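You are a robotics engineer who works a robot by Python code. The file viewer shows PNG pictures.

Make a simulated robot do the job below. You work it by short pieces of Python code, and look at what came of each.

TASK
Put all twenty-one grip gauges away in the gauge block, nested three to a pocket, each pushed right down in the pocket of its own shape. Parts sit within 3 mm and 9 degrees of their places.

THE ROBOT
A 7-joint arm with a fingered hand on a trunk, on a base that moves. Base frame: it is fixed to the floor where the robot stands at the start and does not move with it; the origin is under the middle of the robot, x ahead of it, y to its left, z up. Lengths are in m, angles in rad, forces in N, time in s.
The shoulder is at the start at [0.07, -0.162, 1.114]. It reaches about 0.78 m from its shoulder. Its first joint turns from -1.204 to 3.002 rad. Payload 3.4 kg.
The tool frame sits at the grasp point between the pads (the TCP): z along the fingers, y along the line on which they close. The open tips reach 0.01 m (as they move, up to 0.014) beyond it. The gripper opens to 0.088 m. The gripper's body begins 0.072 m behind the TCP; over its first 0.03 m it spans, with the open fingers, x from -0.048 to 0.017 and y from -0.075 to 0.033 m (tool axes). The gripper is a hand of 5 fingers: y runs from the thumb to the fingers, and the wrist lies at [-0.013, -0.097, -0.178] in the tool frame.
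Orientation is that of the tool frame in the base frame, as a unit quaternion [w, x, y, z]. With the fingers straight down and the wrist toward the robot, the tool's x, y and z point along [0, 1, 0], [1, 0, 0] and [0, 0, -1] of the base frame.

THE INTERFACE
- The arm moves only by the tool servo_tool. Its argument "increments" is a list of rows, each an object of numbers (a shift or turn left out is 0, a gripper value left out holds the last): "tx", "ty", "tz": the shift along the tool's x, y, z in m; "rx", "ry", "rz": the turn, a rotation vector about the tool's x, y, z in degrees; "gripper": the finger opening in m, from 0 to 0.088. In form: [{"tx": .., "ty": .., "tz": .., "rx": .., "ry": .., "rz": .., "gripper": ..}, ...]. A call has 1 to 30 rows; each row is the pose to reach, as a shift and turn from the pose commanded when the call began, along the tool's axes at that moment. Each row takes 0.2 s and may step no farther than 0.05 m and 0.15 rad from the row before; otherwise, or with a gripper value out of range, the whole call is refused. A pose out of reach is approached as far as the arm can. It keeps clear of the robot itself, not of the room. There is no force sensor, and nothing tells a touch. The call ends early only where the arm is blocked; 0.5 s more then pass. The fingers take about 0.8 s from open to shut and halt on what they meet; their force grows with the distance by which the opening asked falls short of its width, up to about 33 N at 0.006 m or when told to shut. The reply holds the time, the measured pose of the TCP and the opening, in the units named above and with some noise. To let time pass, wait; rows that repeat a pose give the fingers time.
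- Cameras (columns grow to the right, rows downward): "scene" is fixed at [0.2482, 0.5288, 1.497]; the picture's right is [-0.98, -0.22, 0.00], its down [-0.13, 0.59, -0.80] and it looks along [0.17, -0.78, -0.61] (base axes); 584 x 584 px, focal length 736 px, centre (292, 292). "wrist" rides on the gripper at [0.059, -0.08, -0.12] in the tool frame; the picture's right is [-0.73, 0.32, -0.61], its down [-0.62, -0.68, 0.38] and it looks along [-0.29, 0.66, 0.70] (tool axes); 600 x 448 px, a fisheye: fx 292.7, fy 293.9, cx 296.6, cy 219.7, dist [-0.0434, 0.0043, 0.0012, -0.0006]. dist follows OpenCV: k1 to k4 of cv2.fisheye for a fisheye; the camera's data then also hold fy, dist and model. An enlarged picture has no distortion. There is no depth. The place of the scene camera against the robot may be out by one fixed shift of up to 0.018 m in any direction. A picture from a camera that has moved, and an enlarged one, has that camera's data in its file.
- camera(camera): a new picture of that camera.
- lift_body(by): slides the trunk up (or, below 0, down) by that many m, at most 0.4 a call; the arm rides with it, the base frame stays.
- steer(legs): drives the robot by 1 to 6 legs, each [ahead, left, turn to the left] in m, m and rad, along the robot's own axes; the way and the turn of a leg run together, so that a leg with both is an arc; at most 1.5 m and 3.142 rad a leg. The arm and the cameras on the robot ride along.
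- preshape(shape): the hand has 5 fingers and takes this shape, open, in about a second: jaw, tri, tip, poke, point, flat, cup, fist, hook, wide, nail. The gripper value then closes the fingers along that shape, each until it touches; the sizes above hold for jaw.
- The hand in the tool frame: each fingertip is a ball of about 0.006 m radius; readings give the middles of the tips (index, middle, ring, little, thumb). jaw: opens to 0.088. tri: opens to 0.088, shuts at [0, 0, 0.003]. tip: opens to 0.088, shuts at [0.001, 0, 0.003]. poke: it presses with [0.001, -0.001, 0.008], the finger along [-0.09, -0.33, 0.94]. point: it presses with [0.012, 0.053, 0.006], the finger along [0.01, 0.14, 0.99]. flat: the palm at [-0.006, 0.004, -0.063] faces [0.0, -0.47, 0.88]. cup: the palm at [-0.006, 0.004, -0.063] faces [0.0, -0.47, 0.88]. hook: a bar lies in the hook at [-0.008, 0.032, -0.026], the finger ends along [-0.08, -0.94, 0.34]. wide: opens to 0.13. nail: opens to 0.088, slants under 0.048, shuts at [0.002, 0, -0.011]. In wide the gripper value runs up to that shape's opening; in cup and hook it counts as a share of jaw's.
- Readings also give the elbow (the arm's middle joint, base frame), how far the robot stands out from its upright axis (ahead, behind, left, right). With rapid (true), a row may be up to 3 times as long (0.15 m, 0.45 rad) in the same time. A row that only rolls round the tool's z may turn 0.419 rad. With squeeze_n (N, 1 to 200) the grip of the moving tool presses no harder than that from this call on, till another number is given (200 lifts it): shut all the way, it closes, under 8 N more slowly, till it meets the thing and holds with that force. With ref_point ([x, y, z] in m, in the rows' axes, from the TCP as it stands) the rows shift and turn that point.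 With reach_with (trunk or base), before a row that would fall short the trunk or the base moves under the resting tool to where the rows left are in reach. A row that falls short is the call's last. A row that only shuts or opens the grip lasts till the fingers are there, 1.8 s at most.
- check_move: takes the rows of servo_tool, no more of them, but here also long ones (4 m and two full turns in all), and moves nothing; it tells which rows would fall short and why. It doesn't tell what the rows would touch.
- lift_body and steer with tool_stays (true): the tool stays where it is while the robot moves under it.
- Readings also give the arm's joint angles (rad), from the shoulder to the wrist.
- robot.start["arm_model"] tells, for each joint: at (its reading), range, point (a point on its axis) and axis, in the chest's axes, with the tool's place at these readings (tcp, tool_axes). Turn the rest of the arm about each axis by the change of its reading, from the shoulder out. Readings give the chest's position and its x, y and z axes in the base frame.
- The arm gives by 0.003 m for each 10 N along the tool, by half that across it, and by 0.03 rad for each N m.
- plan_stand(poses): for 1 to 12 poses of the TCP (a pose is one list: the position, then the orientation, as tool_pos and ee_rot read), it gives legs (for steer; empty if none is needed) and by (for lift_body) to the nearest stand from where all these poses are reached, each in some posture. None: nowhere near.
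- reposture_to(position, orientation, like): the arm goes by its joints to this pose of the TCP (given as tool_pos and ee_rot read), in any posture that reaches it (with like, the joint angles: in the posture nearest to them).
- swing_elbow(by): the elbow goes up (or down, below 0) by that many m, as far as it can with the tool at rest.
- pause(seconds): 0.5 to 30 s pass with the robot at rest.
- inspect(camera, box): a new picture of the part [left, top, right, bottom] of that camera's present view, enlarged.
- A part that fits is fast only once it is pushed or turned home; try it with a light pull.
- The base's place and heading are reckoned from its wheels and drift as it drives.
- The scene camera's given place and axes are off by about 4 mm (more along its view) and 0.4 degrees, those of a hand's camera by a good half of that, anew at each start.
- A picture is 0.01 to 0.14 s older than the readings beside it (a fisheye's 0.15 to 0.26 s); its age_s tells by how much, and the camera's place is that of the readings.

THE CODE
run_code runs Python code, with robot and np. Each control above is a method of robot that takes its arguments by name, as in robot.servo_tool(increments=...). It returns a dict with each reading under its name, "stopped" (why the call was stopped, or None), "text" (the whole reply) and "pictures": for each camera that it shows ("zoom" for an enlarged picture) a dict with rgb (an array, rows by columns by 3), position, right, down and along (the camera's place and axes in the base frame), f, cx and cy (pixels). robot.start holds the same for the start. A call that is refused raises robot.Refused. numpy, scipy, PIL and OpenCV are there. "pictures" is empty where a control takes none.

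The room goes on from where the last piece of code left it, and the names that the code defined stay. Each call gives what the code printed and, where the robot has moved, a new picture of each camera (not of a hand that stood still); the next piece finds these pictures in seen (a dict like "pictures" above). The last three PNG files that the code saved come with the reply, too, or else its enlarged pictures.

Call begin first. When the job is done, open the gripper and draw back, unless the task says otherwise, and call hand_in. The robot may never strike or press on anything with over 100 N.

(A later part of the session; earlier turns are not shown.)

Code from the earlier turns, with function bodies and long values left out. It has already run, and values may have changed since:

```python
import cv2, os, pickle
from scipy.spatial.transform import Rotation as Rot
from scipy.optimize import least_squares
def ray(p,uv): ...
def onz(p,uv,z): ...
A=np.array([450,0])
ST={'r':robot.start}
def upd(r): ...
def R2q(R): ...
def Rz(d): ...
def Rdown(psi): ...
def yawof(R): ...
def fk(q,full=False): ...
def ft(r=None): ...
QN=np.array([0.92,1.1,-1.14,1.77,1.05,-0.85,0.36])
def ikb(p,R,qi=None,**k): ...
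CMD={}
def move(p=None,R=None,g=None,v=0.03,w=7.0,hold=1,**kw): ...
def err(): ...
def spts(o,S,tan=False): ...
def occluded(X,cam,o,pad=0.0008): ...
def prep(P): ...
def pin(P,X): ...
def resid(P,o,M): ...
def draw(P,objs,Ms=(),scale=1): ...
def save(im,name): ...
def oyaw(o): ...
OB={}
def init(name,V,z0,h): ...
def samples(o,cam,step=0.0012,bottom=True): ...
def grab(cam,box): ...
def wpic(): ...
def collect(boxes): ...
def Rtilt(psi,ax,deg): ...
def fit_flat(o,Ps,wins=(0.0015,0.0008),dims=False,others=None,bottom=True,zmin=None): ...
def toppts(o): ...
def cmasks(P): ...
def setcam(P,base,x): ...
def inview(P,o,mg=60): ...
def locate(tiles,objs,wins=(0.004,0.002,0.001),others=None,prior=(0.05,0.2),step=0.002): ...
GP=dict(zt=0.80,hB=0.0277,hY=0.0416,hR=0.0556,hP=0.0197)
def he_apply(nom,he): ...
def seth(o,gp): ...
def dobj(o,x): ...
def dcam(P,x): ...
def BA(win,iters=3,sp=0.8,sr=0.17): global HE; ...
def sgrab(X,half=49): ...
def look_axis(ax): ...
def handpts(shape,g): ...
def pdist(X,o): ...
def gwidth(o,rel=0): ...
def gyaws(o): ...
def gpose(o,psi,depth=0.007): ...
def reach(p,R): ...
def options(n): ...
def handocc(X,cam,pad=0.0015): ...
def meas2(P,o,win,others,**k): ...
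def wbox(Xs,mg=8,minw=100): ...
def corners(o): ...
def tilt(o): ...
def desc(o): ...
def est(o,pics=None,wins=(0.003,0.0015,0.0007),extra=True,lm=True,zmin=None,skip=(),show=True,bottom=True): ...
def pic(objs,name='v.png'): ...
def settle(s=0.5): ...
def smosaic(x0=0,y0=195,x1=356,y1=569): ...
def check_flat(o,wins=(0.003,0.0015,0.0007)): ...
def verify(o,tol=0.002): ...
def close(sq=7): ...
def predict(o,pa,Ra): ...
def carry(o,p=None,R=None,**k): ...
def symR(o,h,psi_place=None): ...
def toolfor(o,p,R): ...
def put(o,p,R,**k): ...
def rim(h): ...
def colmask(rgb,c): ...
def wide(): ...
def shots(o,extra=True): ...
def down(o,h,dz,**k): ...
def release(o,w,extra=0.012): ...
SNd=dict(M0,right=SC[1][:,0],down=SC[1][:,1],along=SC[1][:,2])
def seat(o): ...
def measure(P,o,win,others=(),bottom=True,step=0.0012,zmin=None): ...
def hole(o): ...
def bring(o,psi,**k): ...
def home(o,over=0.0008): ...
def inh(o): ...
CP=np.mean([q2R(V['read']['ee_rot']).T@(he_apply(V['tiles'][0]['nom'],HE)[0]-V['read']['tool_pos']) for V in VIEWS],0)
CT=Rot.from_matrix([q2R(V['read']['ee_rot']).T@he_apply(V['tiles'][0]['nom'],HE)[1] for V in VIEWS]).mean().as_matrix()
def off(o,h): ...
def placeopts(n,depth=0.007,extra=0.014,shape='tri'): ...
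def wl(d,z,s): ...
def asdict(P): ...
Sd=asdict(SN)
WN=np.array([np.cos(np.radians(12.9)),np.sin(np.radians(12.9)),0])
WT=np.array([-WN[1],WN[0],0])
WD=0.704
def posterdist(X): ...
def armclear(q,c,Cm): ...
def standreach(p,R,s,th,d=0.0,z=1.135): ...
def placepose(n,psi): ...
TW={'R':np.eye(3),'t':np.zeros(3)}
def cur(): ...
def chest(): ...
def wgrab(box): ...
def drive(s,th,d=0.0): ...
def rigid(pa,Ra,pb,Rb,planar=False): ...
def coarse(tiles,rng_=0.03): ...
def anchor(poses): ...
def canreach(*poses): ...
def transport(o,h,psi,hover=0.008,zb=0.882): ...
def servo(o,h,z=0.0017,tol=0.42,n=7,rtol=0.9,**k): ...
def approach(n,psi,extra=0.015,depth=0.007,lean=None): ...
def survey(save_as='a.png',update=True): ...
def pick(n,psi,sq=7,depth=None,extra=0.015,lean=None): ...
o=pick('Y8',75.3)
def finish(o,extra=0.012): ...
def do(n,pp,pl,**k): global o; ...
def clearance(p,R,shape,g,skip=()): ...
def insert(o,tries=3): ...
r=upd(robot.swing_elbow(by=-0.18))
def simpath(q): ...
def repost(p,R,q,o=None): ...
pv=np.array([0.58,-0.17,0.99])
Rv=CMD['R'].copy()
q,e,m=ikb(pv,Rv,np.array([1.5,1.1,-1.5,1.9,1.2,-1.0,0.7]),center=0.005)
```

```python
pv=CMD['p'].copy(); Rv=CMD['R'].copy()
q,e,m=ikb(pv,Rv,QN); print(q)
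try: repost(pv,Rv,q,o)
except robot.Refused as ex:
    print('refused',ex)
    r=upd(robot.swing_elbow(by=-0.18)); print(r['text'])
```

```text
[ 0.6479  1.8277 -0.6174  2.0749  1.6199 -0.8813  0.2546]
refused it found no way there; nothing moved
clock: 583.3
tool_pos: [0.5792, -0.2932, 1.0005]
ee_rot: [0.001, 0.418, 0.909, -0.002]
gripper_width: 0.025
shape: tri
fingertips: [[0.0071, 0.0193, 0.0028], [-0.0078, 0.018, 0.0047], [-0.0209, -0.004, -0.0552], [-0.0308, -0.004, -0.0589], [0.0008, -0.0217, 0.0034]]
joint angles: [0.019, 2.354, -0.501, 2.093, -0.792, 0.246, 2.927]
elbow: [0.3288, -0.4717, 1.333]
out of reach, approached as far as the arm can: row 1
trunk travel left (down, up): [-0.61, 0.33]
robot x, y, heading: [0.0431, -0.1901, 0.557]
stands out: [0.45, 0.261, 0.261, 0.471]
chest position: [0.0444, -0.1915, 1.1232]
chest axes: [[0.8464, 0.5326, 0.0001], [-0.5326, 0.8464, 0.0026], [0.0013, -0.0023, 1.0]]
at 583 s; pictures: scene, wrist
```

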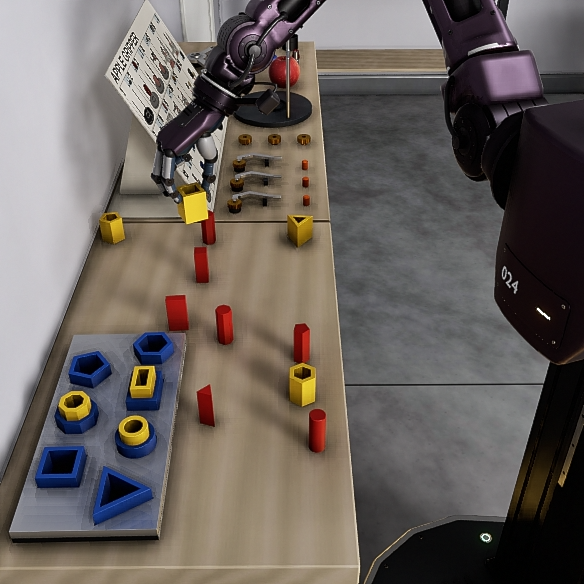

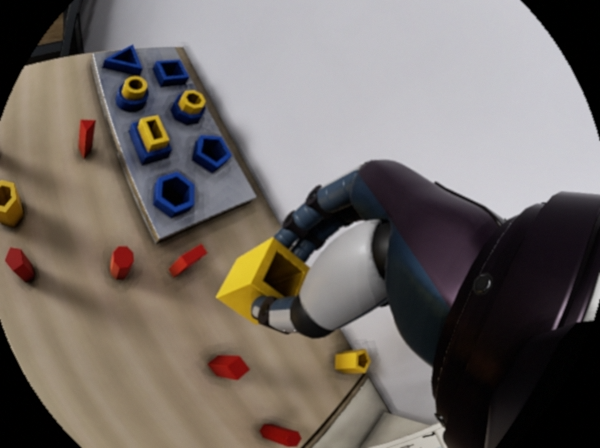

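```python
print(err()); est(o,extra=False,wins=(0.005,0.003,0.0015,0.0007)); print(inh(o))
q,e,m=ikb(pv,Rv,QN); print(q); simpath(q)
try: repost(pv,Rv,q,o)
except robot.Refused as ex: print('refused',ex)
```

```text
(array([-2.4,  0.1,  0.9]), array([-0.26, -0.01, -0.15]))
Y4 p=[ 577.98 -301.02  961.37] yaw=129.86 tilt=[ 1.08 -0.4 ] fit [(303, 0.07), (251, 0.08)] lm 16 0.34 dcam [-0.9  0.8 -1.3] inhand [-2.2 -0.1 38.2]
(array([-1.1339, -1.8743,  5.1188]), array([0.5124, 1.1645, 0.0987]), array([-0.671 ,  0.8269,  0.7342]), array([-0.159 , -0.0582, -0.0294]))
[ 0.6439  1.8266 -0.613   2.076   1.6172 -0.8823  0.258 ]
[ 0.577  -0.2976  1.0019] [ 0.0019 -0.0051 -1.    ] elbow [ 0.3244 -0.4741  1.3322] 0.197
[ 0.6088 -0.2727  1.0383] [ 0.2102  0.2018 -0.9566] elbow [ 0.317  -0.4994  1.3122] 0.186
[ 0.6426 -0.279   1.0692] [ 0.405   0.2581 -0.8771] elbow [ 0.3126 -0.5205  1.2891] 0.176
[ 0.6639 -0.3044  1.0762] [ 0.4933  0.1838 -0.8503] elbow [ 0.3115 -0.5371  1.264 ] 0.171
[ 0.6618 -0.3259  1.0559] [ 0.4266  0.0756 -0.9013] elbow [ 0.314 -0.549  1.238] 0.172
[ 0.6327 -0.3252  1.0229] [ 0.2329  0.0119 -0.9724] elbow [ 0.3199 -0.5561  1.212 ] 0.18
[ 0.58 -0.3   1.  ] [ 0.  0. -1.] elbow [ 0.3292 -0.5584  1.1873] 0.194
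refused it found no way there; nothing moved
at 583 s; pictures: scene, wrist, 1007_zoom.png, 1008_zoom.png
```

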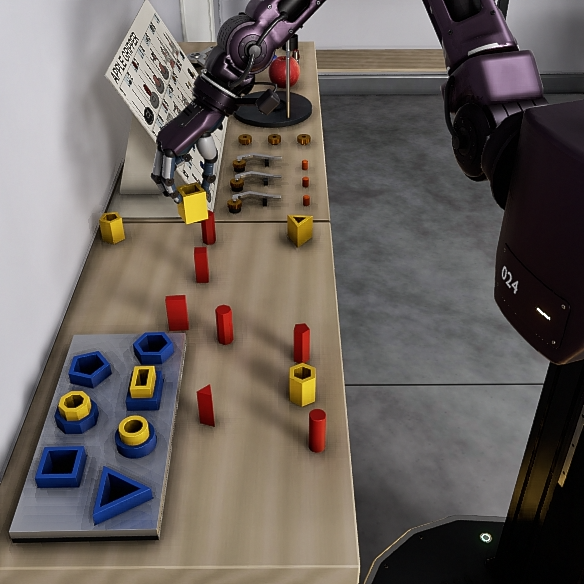

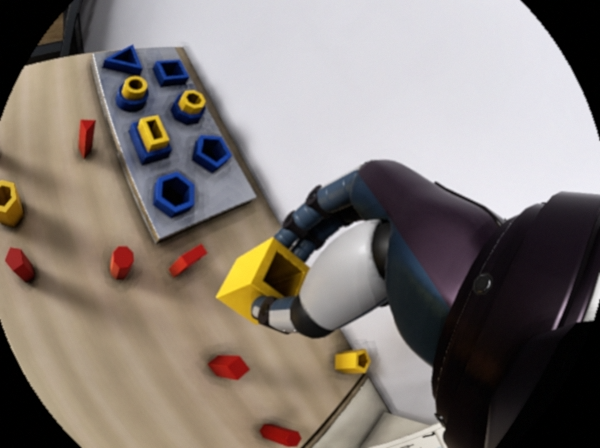

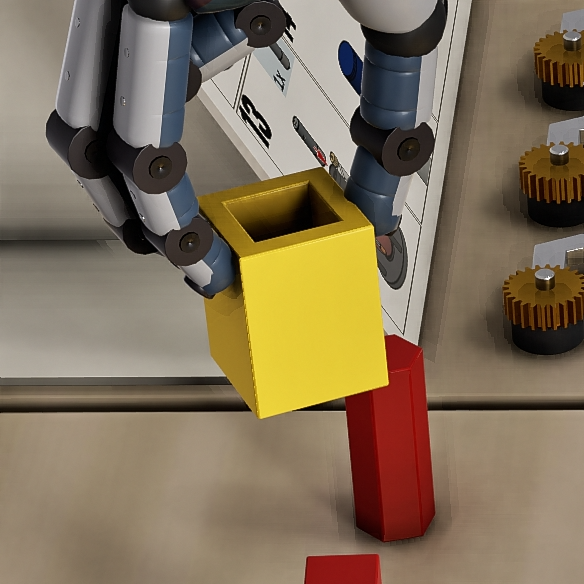

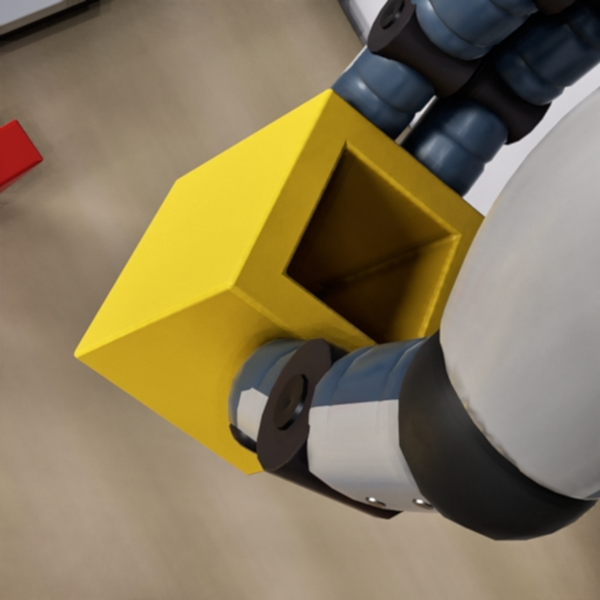

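```python
h=hole(o); T=rim(h)
for psi in [14,104]:
    Rt=symR(o,h,psi); pe,Re=toolfor(o,[T[0],T[1],0.882],Rt); print(psi,canreach((pe,Re),(pe-[0,0,0.07],Re)))
for psi in [40,60,80]:
    print('table',psi,canreach(([0.68,-0.32,0.92],Rdown(psi)),([0.68,-0.32,0.84],Rdown(psi))))
```

```text
would fall short: row 1, 2 (row 1: joint 2, 7 at its end (1 is at the shoulder); short by 0.294 m and 0.367 rad; another posture of the arm reaches the last pose; with reach_with the robot looks for a place from which the rows are in reach)
14 False
would fall short: row 1, 2 (row 1: joint 1, 2 at its end (1 is at the shoulder); short by 0.053 m and 0.157 rad; another posture of the arm reaches the last pose; with reach_with the robot looks for a place from which the rows are in reach)
104 False
table 40 True
table 60 True
table 80 True
at 583 s; pictures: scene, wrist
```

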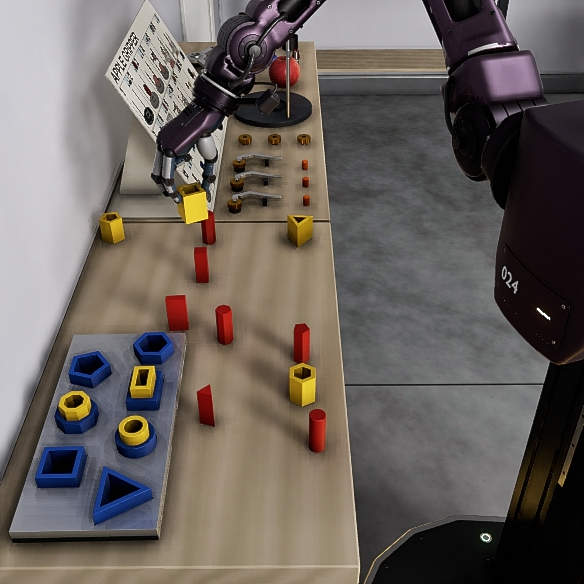

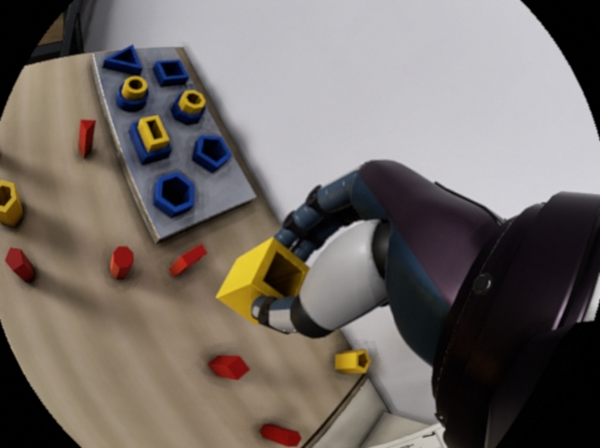

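```python
def setdown(o,xy,psi,w=5):
    Rt=Rz(oyaw(o)+psi-yawof(CMD['R'])); T=np.array([xy[0],xy[1],GP['zt']])
    p,R=toolfor(o,T,Rt); print('clear',clearance(p,R,ST['r']['shape'],o['gw']+0.014,[o['name']]))
    put(o,[T[0],T[1],max(0.875,min(o['p'][2],0.885))],Rt,v=0.015,w=w); print(ST['r']['joint angles'])
    put(o,T+[0,0,0.006],Rt,v=0.01); settle(1); est(o,wins=(0.004,0.002,0.001,0.0006))
    put(o,[o['p'][0],o['p'][1],T[2]+0.002],Rz(oyaw(o)),v=0.004); settle(1); est(o,extra=False)
    carry(o,CMD['p']-[0,0,o['p'][2]-T[2]+0.0005],v=0.001); settle(0.5)
    release(o,o['gw'],0.014); move(CMD['p']+[0,0,0.024],v=0.008); settle(); est(o); pic([o],'c.png')
    assert abs(o['p'][2]-T[2])<0.001 and np.hypot(*tilt(o))<2.5
    o['p'][2]=T[2]; o['R']=Rz(oyaw(o)); o.update(check_flat(o,wins=(0.001,0.0006))[0]); print(desc(o))
setdown(o,(0.68,-0.32),48)
move(CMD['p']+[0,0,0.06],v=0.015); print(ST['r']['joint angles'])
```

```text
clear (np.float64(47.2), 'R4')
[-0.478, 2.014, -0.075, 1.562, -0.648, 0.431, 2.443]
Y4 p=[ 682.69 -318.33  807.23] yaw=137.91 tilt=[ 0.01 -1.05] fit [(297, 0.08), (249, 0.07)] lm 75 0.03 dcam [-0.6  0.1  1.1] inhand [-1.2  0.4 40.7]
Y4 p=[ 681.85 -320.63  803.41] yaw=137.54 tilt=[-0.21  1.6 ] fit [(295, 0.07), (247, 0.09)] lm 0 None dcam [ 0.4  0.6 -0.4] inhand [-1.4 -1.7 40. ]
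open 0.0453 [[6.7, 29.4, 3.2], [-6.4, 29.4, 4.5], [0.3, -28.8, 3.1]]
Y4 p=[ 681.76 -318.76  800.92] yaw=137.90 tilt=[ 0.13 -0.26] fit [(349, 0.08), (316, 0.09)] lm 96 0.08 dcam [0.8 0.6 0.7] inhand [ 1.6  0.4 64.4]
Y4 p=[ 681.63 -318.53  801.23] yaw=137.55 tilt=[0. 0.]
[-0.489, 2.033, -0.082, 1.574, -0.663, 0.415, 2.457]
at 599 s; pictures: scene, wrist, c.png
```

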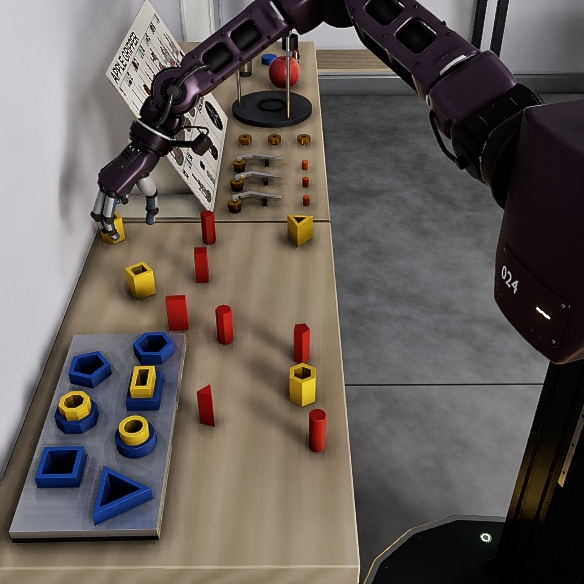

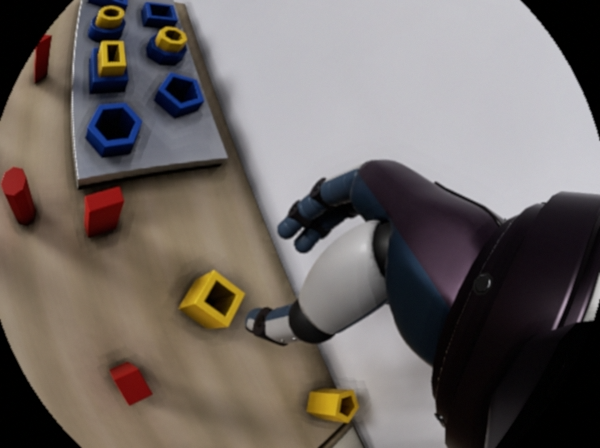

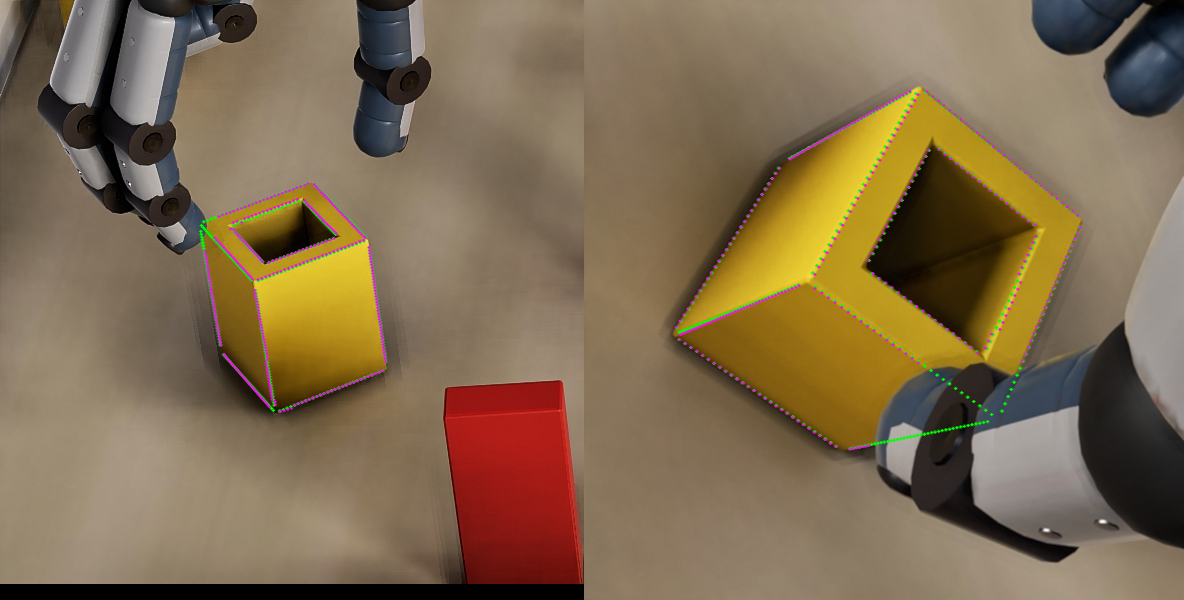

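```python
pv=np.array([0.56,-0.27,1.02]); Rv=Rdown(55)
if canreach((pv,Rv)): move(pv,Rv,v=0.02)
print(ST['r']['joint angles'],err())
q,e,m=ikb(pv,Rv,QN); print(q); simpath(q)
try: repost(pv,Rv,q)
except robot.Refused as ex: print('refused',ex)
```

```text
[0.07, 2.307, -0.405, 2.096, -0.641, 0.403, 2.621] (array([-3.2, -0.1,  0.5]), array([-0.43, -0.22, -0.31]))
[ 0.6392  1.7584 -0.4879  2.075   1.7811 -0.99   -0.0015]
[ 0.557  -0.2672  1.0204] [ 0.0055 -0.0109 -0.9999] elbow [ 0.322  -0.4844  1.3247] 0.2
[ 0.5945 -0.2338  1.0653] [ 0.2377  0.2559 -0.937 ] elbow [ 0.3179 -0.5073  1.3025] 0.185
[ 0.6355 -0.2399  1.102 ] [ 0.4529  0.3239 -0.8306] elbow [ 0.3166 -0.5259  1.2779] 0.172
[ 0.6621 -0.2689  1.1074] [ 0.5443  0.2291 -0.807 ] elbow [ 0.3184 -0.54    1.2519] 0.165
[ 0.6598 -0.2927  1.0803] [ 0.4593  0.1004 -0.8826] elbow [ 0.3234 -0.5493  1.2254] 0.167
[ 0.6238 -0.2922  1.042 ] [ 0.2412  0.0235 -0.9702] elbow [ 0.3314 -0.5537  1.1994] 0.177
[ 0.56 -0.27  1.02] [ 0. -0. -1.] elbow [ 0.3424 -0.5534  1.1749] 0.197
[0.639, 1.749, -0.48, 2.084, 1.763, -0.995, 0.021] [0.349, -0.5507, 1.1728] (array([-1.5,  0.3,  0.4]), array([ 0.22, -0.07, -0.09]))
at 606 s; pictures: scene, wrist
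```

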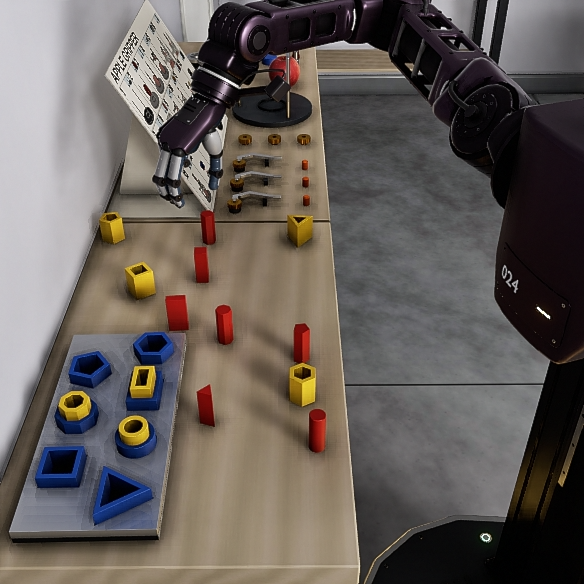

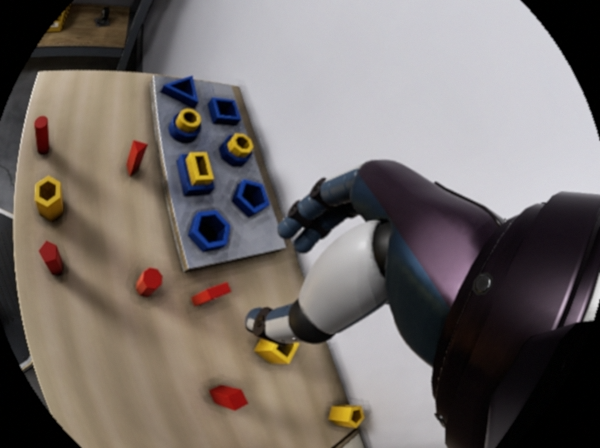

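```python
r=upd(robot.swing_elbow(by=-0.05)); print(r['joint angles'],r['elbow'],err())
def toolerr(o):
    """true tool place minus commanded, seen by the wrist camera against the standing part"""
    P=wgrab(wbox(corners(o),mg=16)); others=list(OB.values()); nomc=(P['position'].copy(),P['Rc'].copy())
    for win in (0.004,0.002,0.0008):
        M=meas2(P,o,win,others,step=0.001); base=(P['position'].copy(),P['Rc'].copy())
        def f(x):
            setcam(P,base,np.r_[x,0,0,0]); return np.r_[resid(P,o,M),0.3*(P['position']-nomc[0])*1000]
        s=least_squares(f,np.zeros(3),loss='cauchy',f_scale=win*250); f(s.x)
    Rt=P['Rc']@CT.T; return P['position']-Rt@CP-CMD['p']
def pick(n,psi,sq=7,depth=None,extra=0.015,lean=None,lift=0.012):
    depth=depth or (0.007 if n[0]=='B' else 0.0065)
    o=OB[n]; p,R,w=approach(n,psi,extra,depth,lean); o['gw']=w
    e=toolerr(o); print('toolerr',np.round(e*1000,1)); assert np.linalg.norm(e)<0.005
    p=p-0.7*e+R@np.array([0.0005,0.0012,0])
    move(p,v=0.008); settle(0.5); close(sq)
    carry(o,CMD['p']+[0,0,lift],v=0.005); settle(); est(o,wins=(0.004,0.002,0.001,0.0006)); pic([o],'a.png'); print(ST['r']['gripper_width'],ft()[[0,1,4]].tolist(),inh(o)[:2])
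    if o['p'][2]<GP['zt']+lift-0.004 or np.hypot(*tilt(o))>6: raise RuntimeError('bad grip')
    return o
options('Y4')
do('Y4',47.5,14)
```

```text
[1.155, 1.648, -0.852, 2.068, 1.716, -1.175, 0.049] [0.3573, -0.5482, 1.1279] (array([-1.2,  0.5,  0.7]), array([ 0.22, -0.07, -0.09]))
Y4: [-42 w32 ((53.8), 'R4') r-1] [48 w32 ((47.9), 'R4') r0.66] 
clear (np.float64(47.5), 'R4') reach 0.66 arm 0.094
err (array([-0.9,  1.4, -2.3]), array([-0.21,  0.08,  0.01])) arm 0.095
verify Y4 352 369 0.07 [ 0. -0.] 0.1
toolerr [-0.4  2.3 -0.8]
grip 0.0283 [[7.2, 17.9, 3.1], [-8.3, 18.8, 2.5], [0.4, -22.2, 2.4]]
Y4 p=[ 682.07 -319.83  813.07] yaw=137.17 tilt=[0.26 0.66] fit [(298, 0.07), (250, 0.08)] lm 89 0.05 dcam [ 0.9  0.  -0.6] inhand [-0.4 -1.2 37.9]
0.0283 [[7.2, 17.9, 3.1], [-8.3, 18.8, 2.5], [0.4, -22.2, 2.4]] (array([-0.6511, -1.6474,  3.0658]), array([ 0.4907, -0.1533,  0.2939]))
place yaw 14.3 reach 0.22
Y4 p=[627.27  48.38 846.97] yaw=103.22 tilt=[ 0.08 -2.35] fit [(307, 0.11), (261, 0.06)] lm 296 0.12 dcam [-1.5  0.1 -0.5] inhand [ 1.4 -1.3 37.6]
   off [-2.58  2.39  8.39] rot [ 2.4  0.1 -0.8] | inhand [-0.  -1.9  3.3] [0.3 2.  1.3] | tool [-1.1  1.1 -0.6] [ 0.1 -0.1  0.2] trunk 1.1371
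   off [ 0.03 -1.7   2.97] rot [-0.   0.4  1.5] | inhand [-0.5 -1.7  3.6] [ 0.6  2.  -0.4] | tool [-1.1 -0.2  0.2] [ 0.1  0.  -0.1] trunk 1.14
   off [-0.4   0.33  2.24] rot [-0.1  0.3 -0.9] | inhand [ 0.  -1.9  3.4] [0.3 1.9 1. ] | tool [-1.2  0.1  0.3] [0.  0.2 0.1] trunk 1.14
   off [0.66 0.97 2.27] rot [-0.   0.5 -0.5] | inhand [ 0.  -1.9  3.4] [0.3 1.9 1. ] | tool [-0.3  0.8  0.7] [ 0.2  0.3 -0.1] trunk 1.14
   off [-0.15 -0.16  0.88] rot [ 0.   0.4 -0.4] | inhand [ 0.1 -1.9  3.4] [0.3 1.9 1. ] | tool [-0.8  0.2 -0.4] [ 0.2  0.3 -0.1] trunk 1.14
True
   off [ 0.03 -0.21 -3.06] rot [ 0.3  0.8 -0.6] | inhand [ 0.1 -1.9  3.5] [0.6 2.4 1.2] | tool [-0.4 -0.  -0.4] [ 0.1  0.3 -0.2] trunk 1.14
   lag -0.06 [(229, 0.13), (191, 0.06)]
   off [  0.35   0.23 -14.09] rot [ 0.2  0.9 -0.8] | inhand [ 0.2 -2.1  3.2] [0.7 2.3 1.2] | tool [0.2 0.5 0.3] [ 0.1  0.3 -0.2] trunk 1.14
   lag 0.97 [(205, 0.12), (173, 0.09)]
   off [ -0.2   -0.12 -23.8 ] rot [ 0.1  0.3 -0.3] | inhand [ 0.3 -2.4  2.8] [0.2 2.1 0.9] | tool [-0.3  0.1  0.9] [ 0.1  0.2 -0.2] trunk 1.14
   lag 1.08 [(188, 0.11), (157, 0.12)]
   off [  0.09  -0.07 -26.6 ] rot [0.5 0.5 0.1] | inhand [-0.  -2.4  2.4] [0.4 2.5 0.4] | tool [-0.   0.2  2.1] [ 0.1  0.2 -0.2] trunk 1.1406
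   lag 1.59 [(186, 0.11), (154, 0.14)]
   over floor 0.79
open 0.0442 [[6.4, 28.2, 2.4], [-7.1, 29.0, 2.7], [-0.2, -29.3, 2.2]]
Y4 p=[629.58  45.97 811.88] yaw=103.83 tilt=[ 1.04 -0.74] fit [(203, 0.12), (186, 0.11)] lm 260 0.11 dcam [-0.2  0.7 -0.6] inhand [ 2.4 -3.9 58.8]
SEAT Y4 dz 0.68
   off [ -0.28  -0.02 -26.71] rot [ 0.7  1.  -0.2] | inhand [-0.2 -3.1 25.1] [0.8 2.8 0.6] | tool [0.3 1.1 0.7] [ 0.1  0.2 -0.2] trunk 1.1402
   final Y4 p=[630.59  45.04 811.2 ] yaw=104.27 tilt=[0. 0.] [ 1.24 -0.72]
at 649 s; pictures: scene, wrist, a.png, c.png
```

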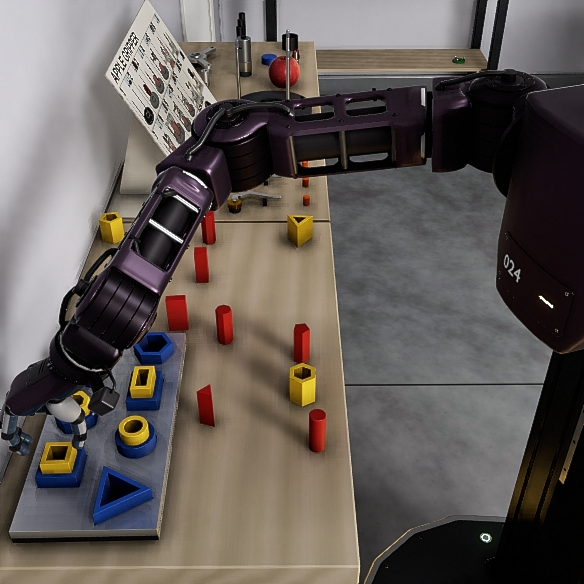

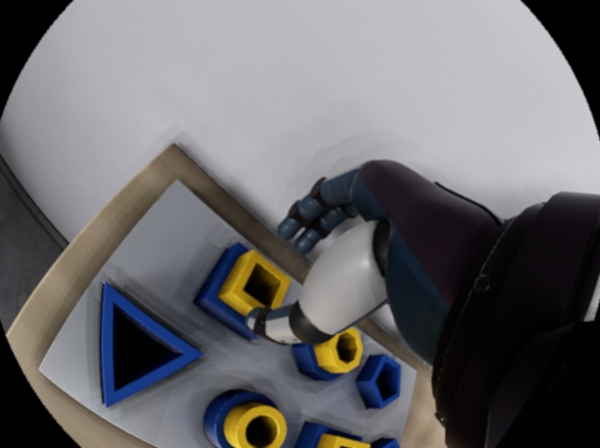

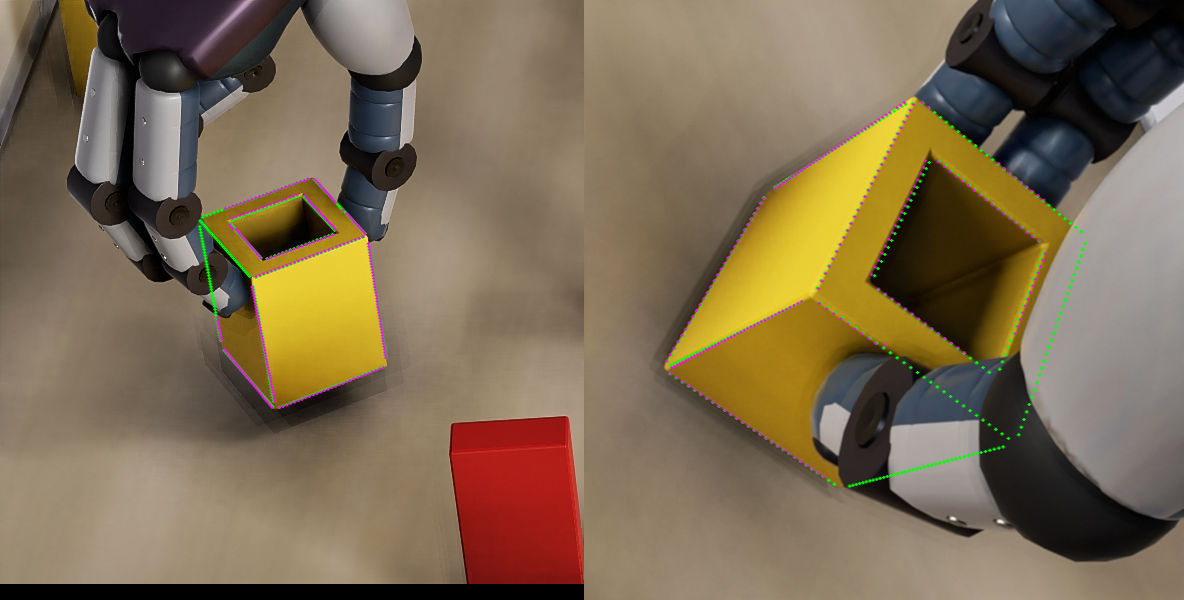

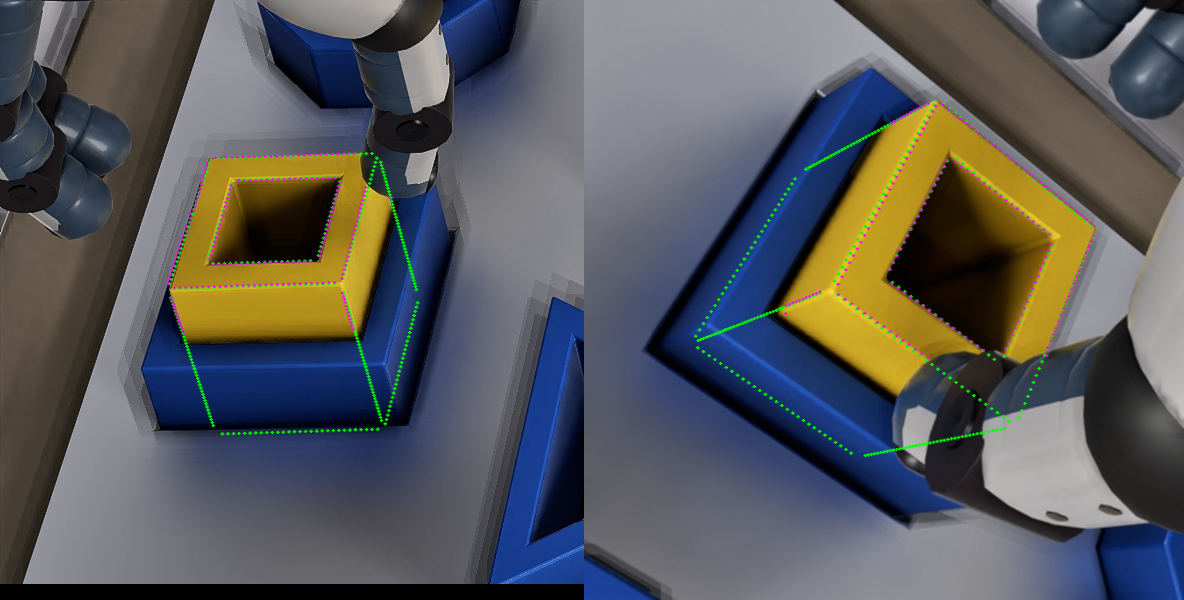

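```python
move(CMD['p']+[0,0,0.05],v=0.015)
o=OB['Y5']; psi=oyaw(o)-36; print(desc(o),psi)
for ay in [0,8,15]:
    for ax in [0,5]:
        p,R,w=gpose(o,psi,0.0065); L=R@Rot.from_euler('yx',[ay,-ax],degrees=True).as_matrix()@R.T
        R2=L@R; p2=p-[0,0,0.003]-R2[:,2]*0.003; Q=handpts('tri',w+0.011); X=p2+Q[:,:3]@R2.T; i=(WD-X@WN-Q[:,3]).argmin()
        q,e,m=ikb(p2,R2,QN)
        print(ay,ax,'z axis.wall',round(R2[:,2]@WN,2),clearance(p2,R2,'tri',w+0.011,['Y5']),Q[i]*1000,reach(p2,R2),round(armclear(q,*chest()),3))
```

```text
Y5 p=[ 785.98 -451.86  801.23] yaw=5.56 tilt=[0. 0.] -30.442970185693124
0 0 z axis.wall 0.0 (np.float64(0.9), 'poster') [  8.      34.6425 -31.       7.    ] 0.46 0.029
0 5 z axis.wall 0.06 (np.float64(3.3), 'wall') [  8.      34.6425 -31.       7.    ] 0.47 0.036
8 0 z axis.wall 0.1 (np.float64(-5.6), 'poster') [ 7.     33.4042 -9.      6.5   ] 0.57 0.018
8 5 z axis.wall 0.16 (np.float64(-2.0), 'poster') [ 7.     33.4042 -9.      6.5   ] 0.6 0.024
15 0 z axis.wall 0.18 (np.float64(-9.0), 'poster') [ 7.     33.4042 -9.      6.5   ] 0.68 0.008
15 5 z axis.wall 0.24 (np.float64(-7.5), 'poster') [ 7.     33.4042 -9.      6.5   ] 0.73 0.014
at 651 s; pictures: scene, wrist
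```

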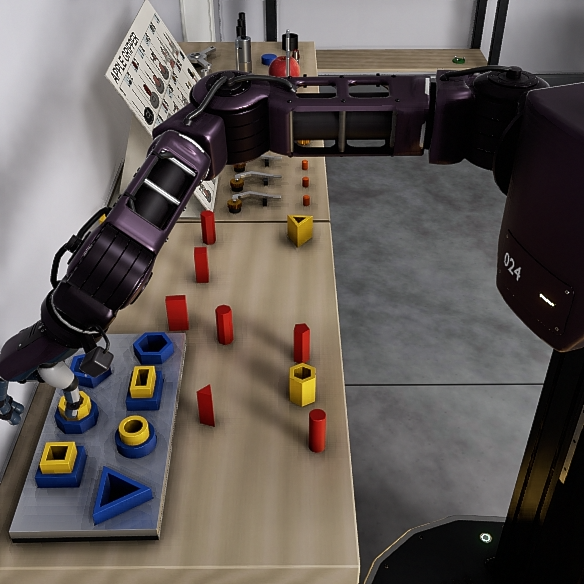

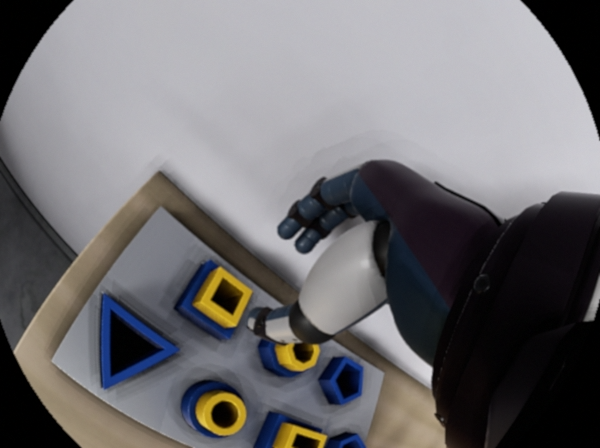

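```python
pv,Rv=np.array([0.68,-0.36,0.94]),Rdown(-10)
print(canreach(([0.6,-0.15,0.94],Rdown(20)),(pv,Rv)))
move([0.6,-0.15,0.94],Rdown(20)); move(pv,Rv); settle(); print(ST['r']['joint angles'])
Wf=robot.camera(camera='wrist')['pictures']['wrist']
Pw=wgrab([270,10,470,210]); save(cv2.resize(Pw['rgb'],None,fx=1.5,fy=1.5,interpolation=cv2.INTER_CUBIC),'a.png')
print('prop foot',[(round(onz(Sd,uv,GP['zt']+0.003)@WN,3),round(onz(Sd,uv,GP['zt']+0.003)@WT,3)) for uv in [(122,194),(190,195)]])
print('plate',[(round(onz(SNd,A+uv,GP['zt'])@WN,3),round(onz(SNd,A+uv,GP['zt'])@WT,3)) for uv in [(285,141),(750,139),(825,125)]])
# poster edge: where the scene rays cut planes of constant s
for uv in [(215,212),(160,144),(105,76)]:
    o_,d_=ray(Sd,uv); print([( s,np.round([(X:=o_+d_*(s-o_@WT)/(d_@WT))@WN,X[2]],3).tolist()) for s in(-0.67,-0.69,-0.71)])
```

```text
True
[1.545, 1.517, -1.628, 1.801, 0.969, -1.176, 1.154]
prop foot [(np.float64(0.677), np.float64(-0.763)), (np.float64(0.549), np.float64(-0.757))]
plate [(np.float64(0.662), np.float64(-0.68)), (np.float64(0.523), np.float64(-0.679)), (np.float64(0.502), np.float64(-0.687))]
[(-0.67, [0.495, 0.819]), (-0.69, [0.497, 0.807]), (-0.71, [0.499, 0.795])]
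[(-0.67, [0.577, 0.95]), (-0.69, [0.581, 0.941]), (-0.71, [0.584, 0.931])]
[(-0.67, [0.65, 1.067]), (-0.69, [0.655, 1.059]), (-0.71, [0.66, 1.051])]
at 657 s; pictures: scene, wrist, a.png
```

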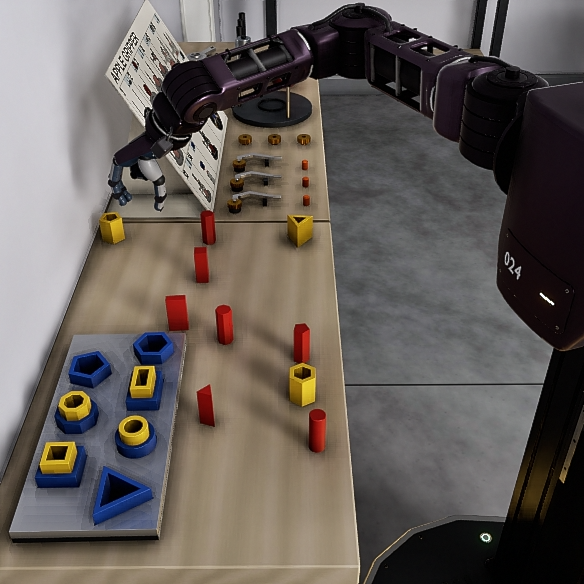

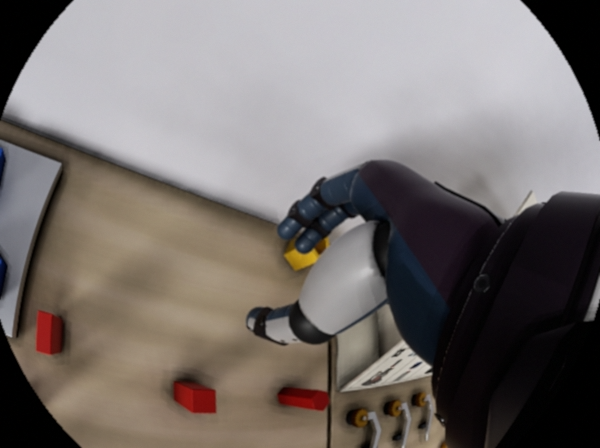

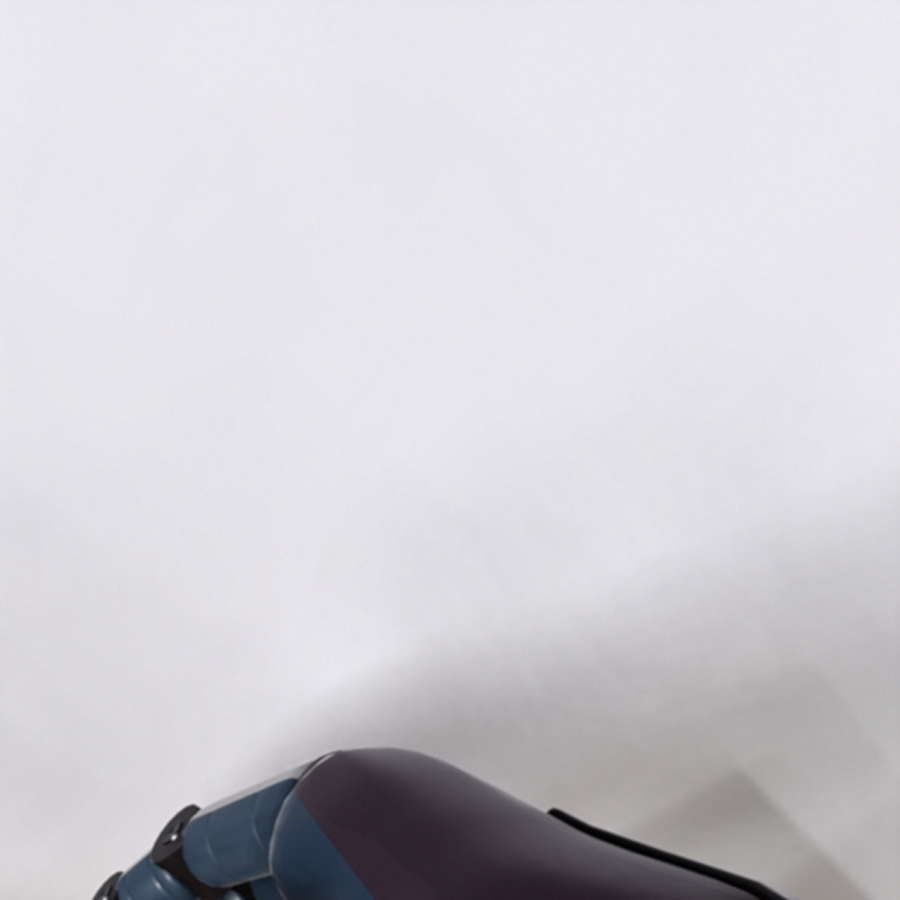

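```python
def posterdist(X):
    d,s,z=X@WN,X@WT,X[:,2]
    n=((0.488+(z-0.80)*0.615)-d)*0.852   # + in front of the face
    a=np.maximum(0,s+0.675); b=np.maximum(0,np.maximum(n,-n-0.02)); c=np.maximum(0,z-1.08)
    return np.minimum(np.sqrt(a*a+b*b+c*c),np.sqrt(np.maximum(0,s+0.75)**2+np.maximum(0,n)**2+c*c))
o=OB['Y5']; psi=oyaw(o)-36-3
p,R,w=gpose(o,psi,0.0065); L=R@Rot.from_euler('yx',[6,-7],degrees=True).as_matrix()@R.T
p,R,w=approach('Y5',psi,extra=0.010,depth=0.0068,lean=L); o['gw']=w
e=toolerr(o); print(np.round(e*1000,1),ft()[[0,1,4]].tolist(),clearance(p,R,'tri',w+0.01,['Y5']))
Ps=sgrab(o['p']+[0,0,0.06],60); save(Ps['rgb'],'a.png')
```

```text
clear (np.float64(6.6), 'wall') reach 0.52 arm 0.038
err (array([-0. , -1.7,  1. ]), array([0.14, 0.08, 0.04])) arm 0.038
verify Y5 278 330 0.06 [ 0.1 -0. ] -0.8
[ 0.8 -0.5 -0.4] [[6.8, 27.0, 3.3], [-6.7, 25.7, 3.9], [-0.3, -26.8, 2.1]] (np.float64(6.6), 'wall')
at 661 s; pictures: scene, wrist, a.png
```

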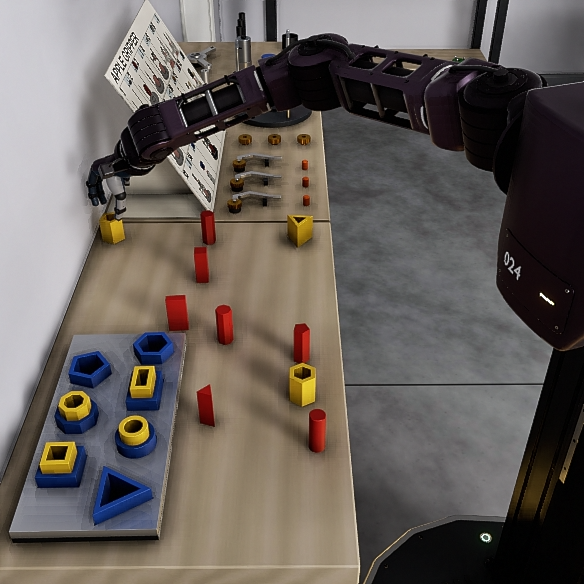

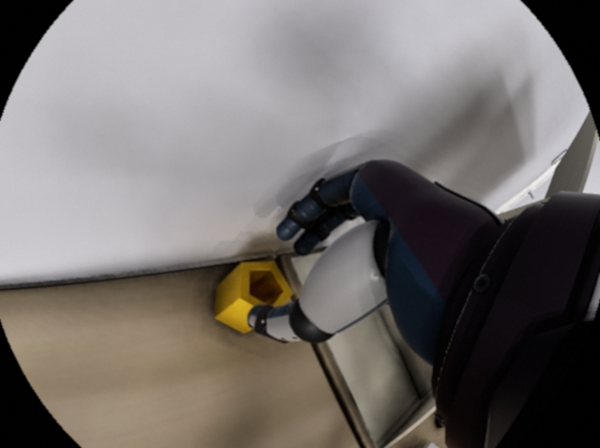

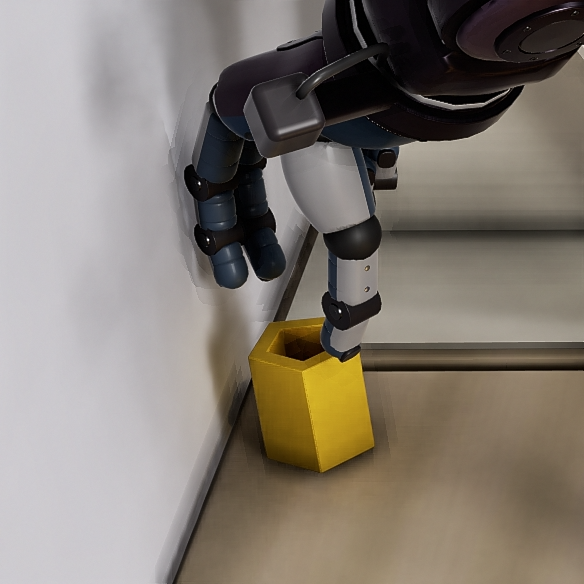

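```python
p2=p-0.7*e-[0,0,0.002]
move(p2,v=0.006); settle(0.5); print(ft()[[0,1,4]].tolist(),err()); close(6)
carry(o,CMD['p']+[0,0,0.012]-WN*0.004,v=0.005); settle(); est(o,wins=(0.004,0.002,0.001,0.0006)); pic([o],'a.png'); print(ST['r']['gripper_width'],ft()[[0,1,4]].tolist(),inh(o)[:2])
```

```text
[[6.8, 27.0, 3.3], [-6.7, 25.7, 3.9], [-0.3, -26.8, 2.1]] (array([0.7, 0. , 0.6]), array([0.23, 0.14, 0.15]))
grip 0.0262 [[6.4, 18.9, 4.7], [-7.2, 19.1, 4.0], [0.0, -21.5, 3.7]]
Y5 p=[ 781.02 -450.85  811.66] yaw=3.77 tilt=[-0.73 -1.03] fit [(249, 0.06), (228, 0.04)] lm 0 None dcam [-0.1  0.4 -0.3] inhand [-2.8 -5.5 36.3]
0.0264 [[6.3, 17.7, 4.0], [-7.2, 19.1, 4.0], [0.0, -21.5, 3.7]] (array([-0.6201, -1.5713,  1.3464]), array([ 6.7605, -4.7779, 53.5688]))
at 667 s; pictures: scene, wrist, a.png
```

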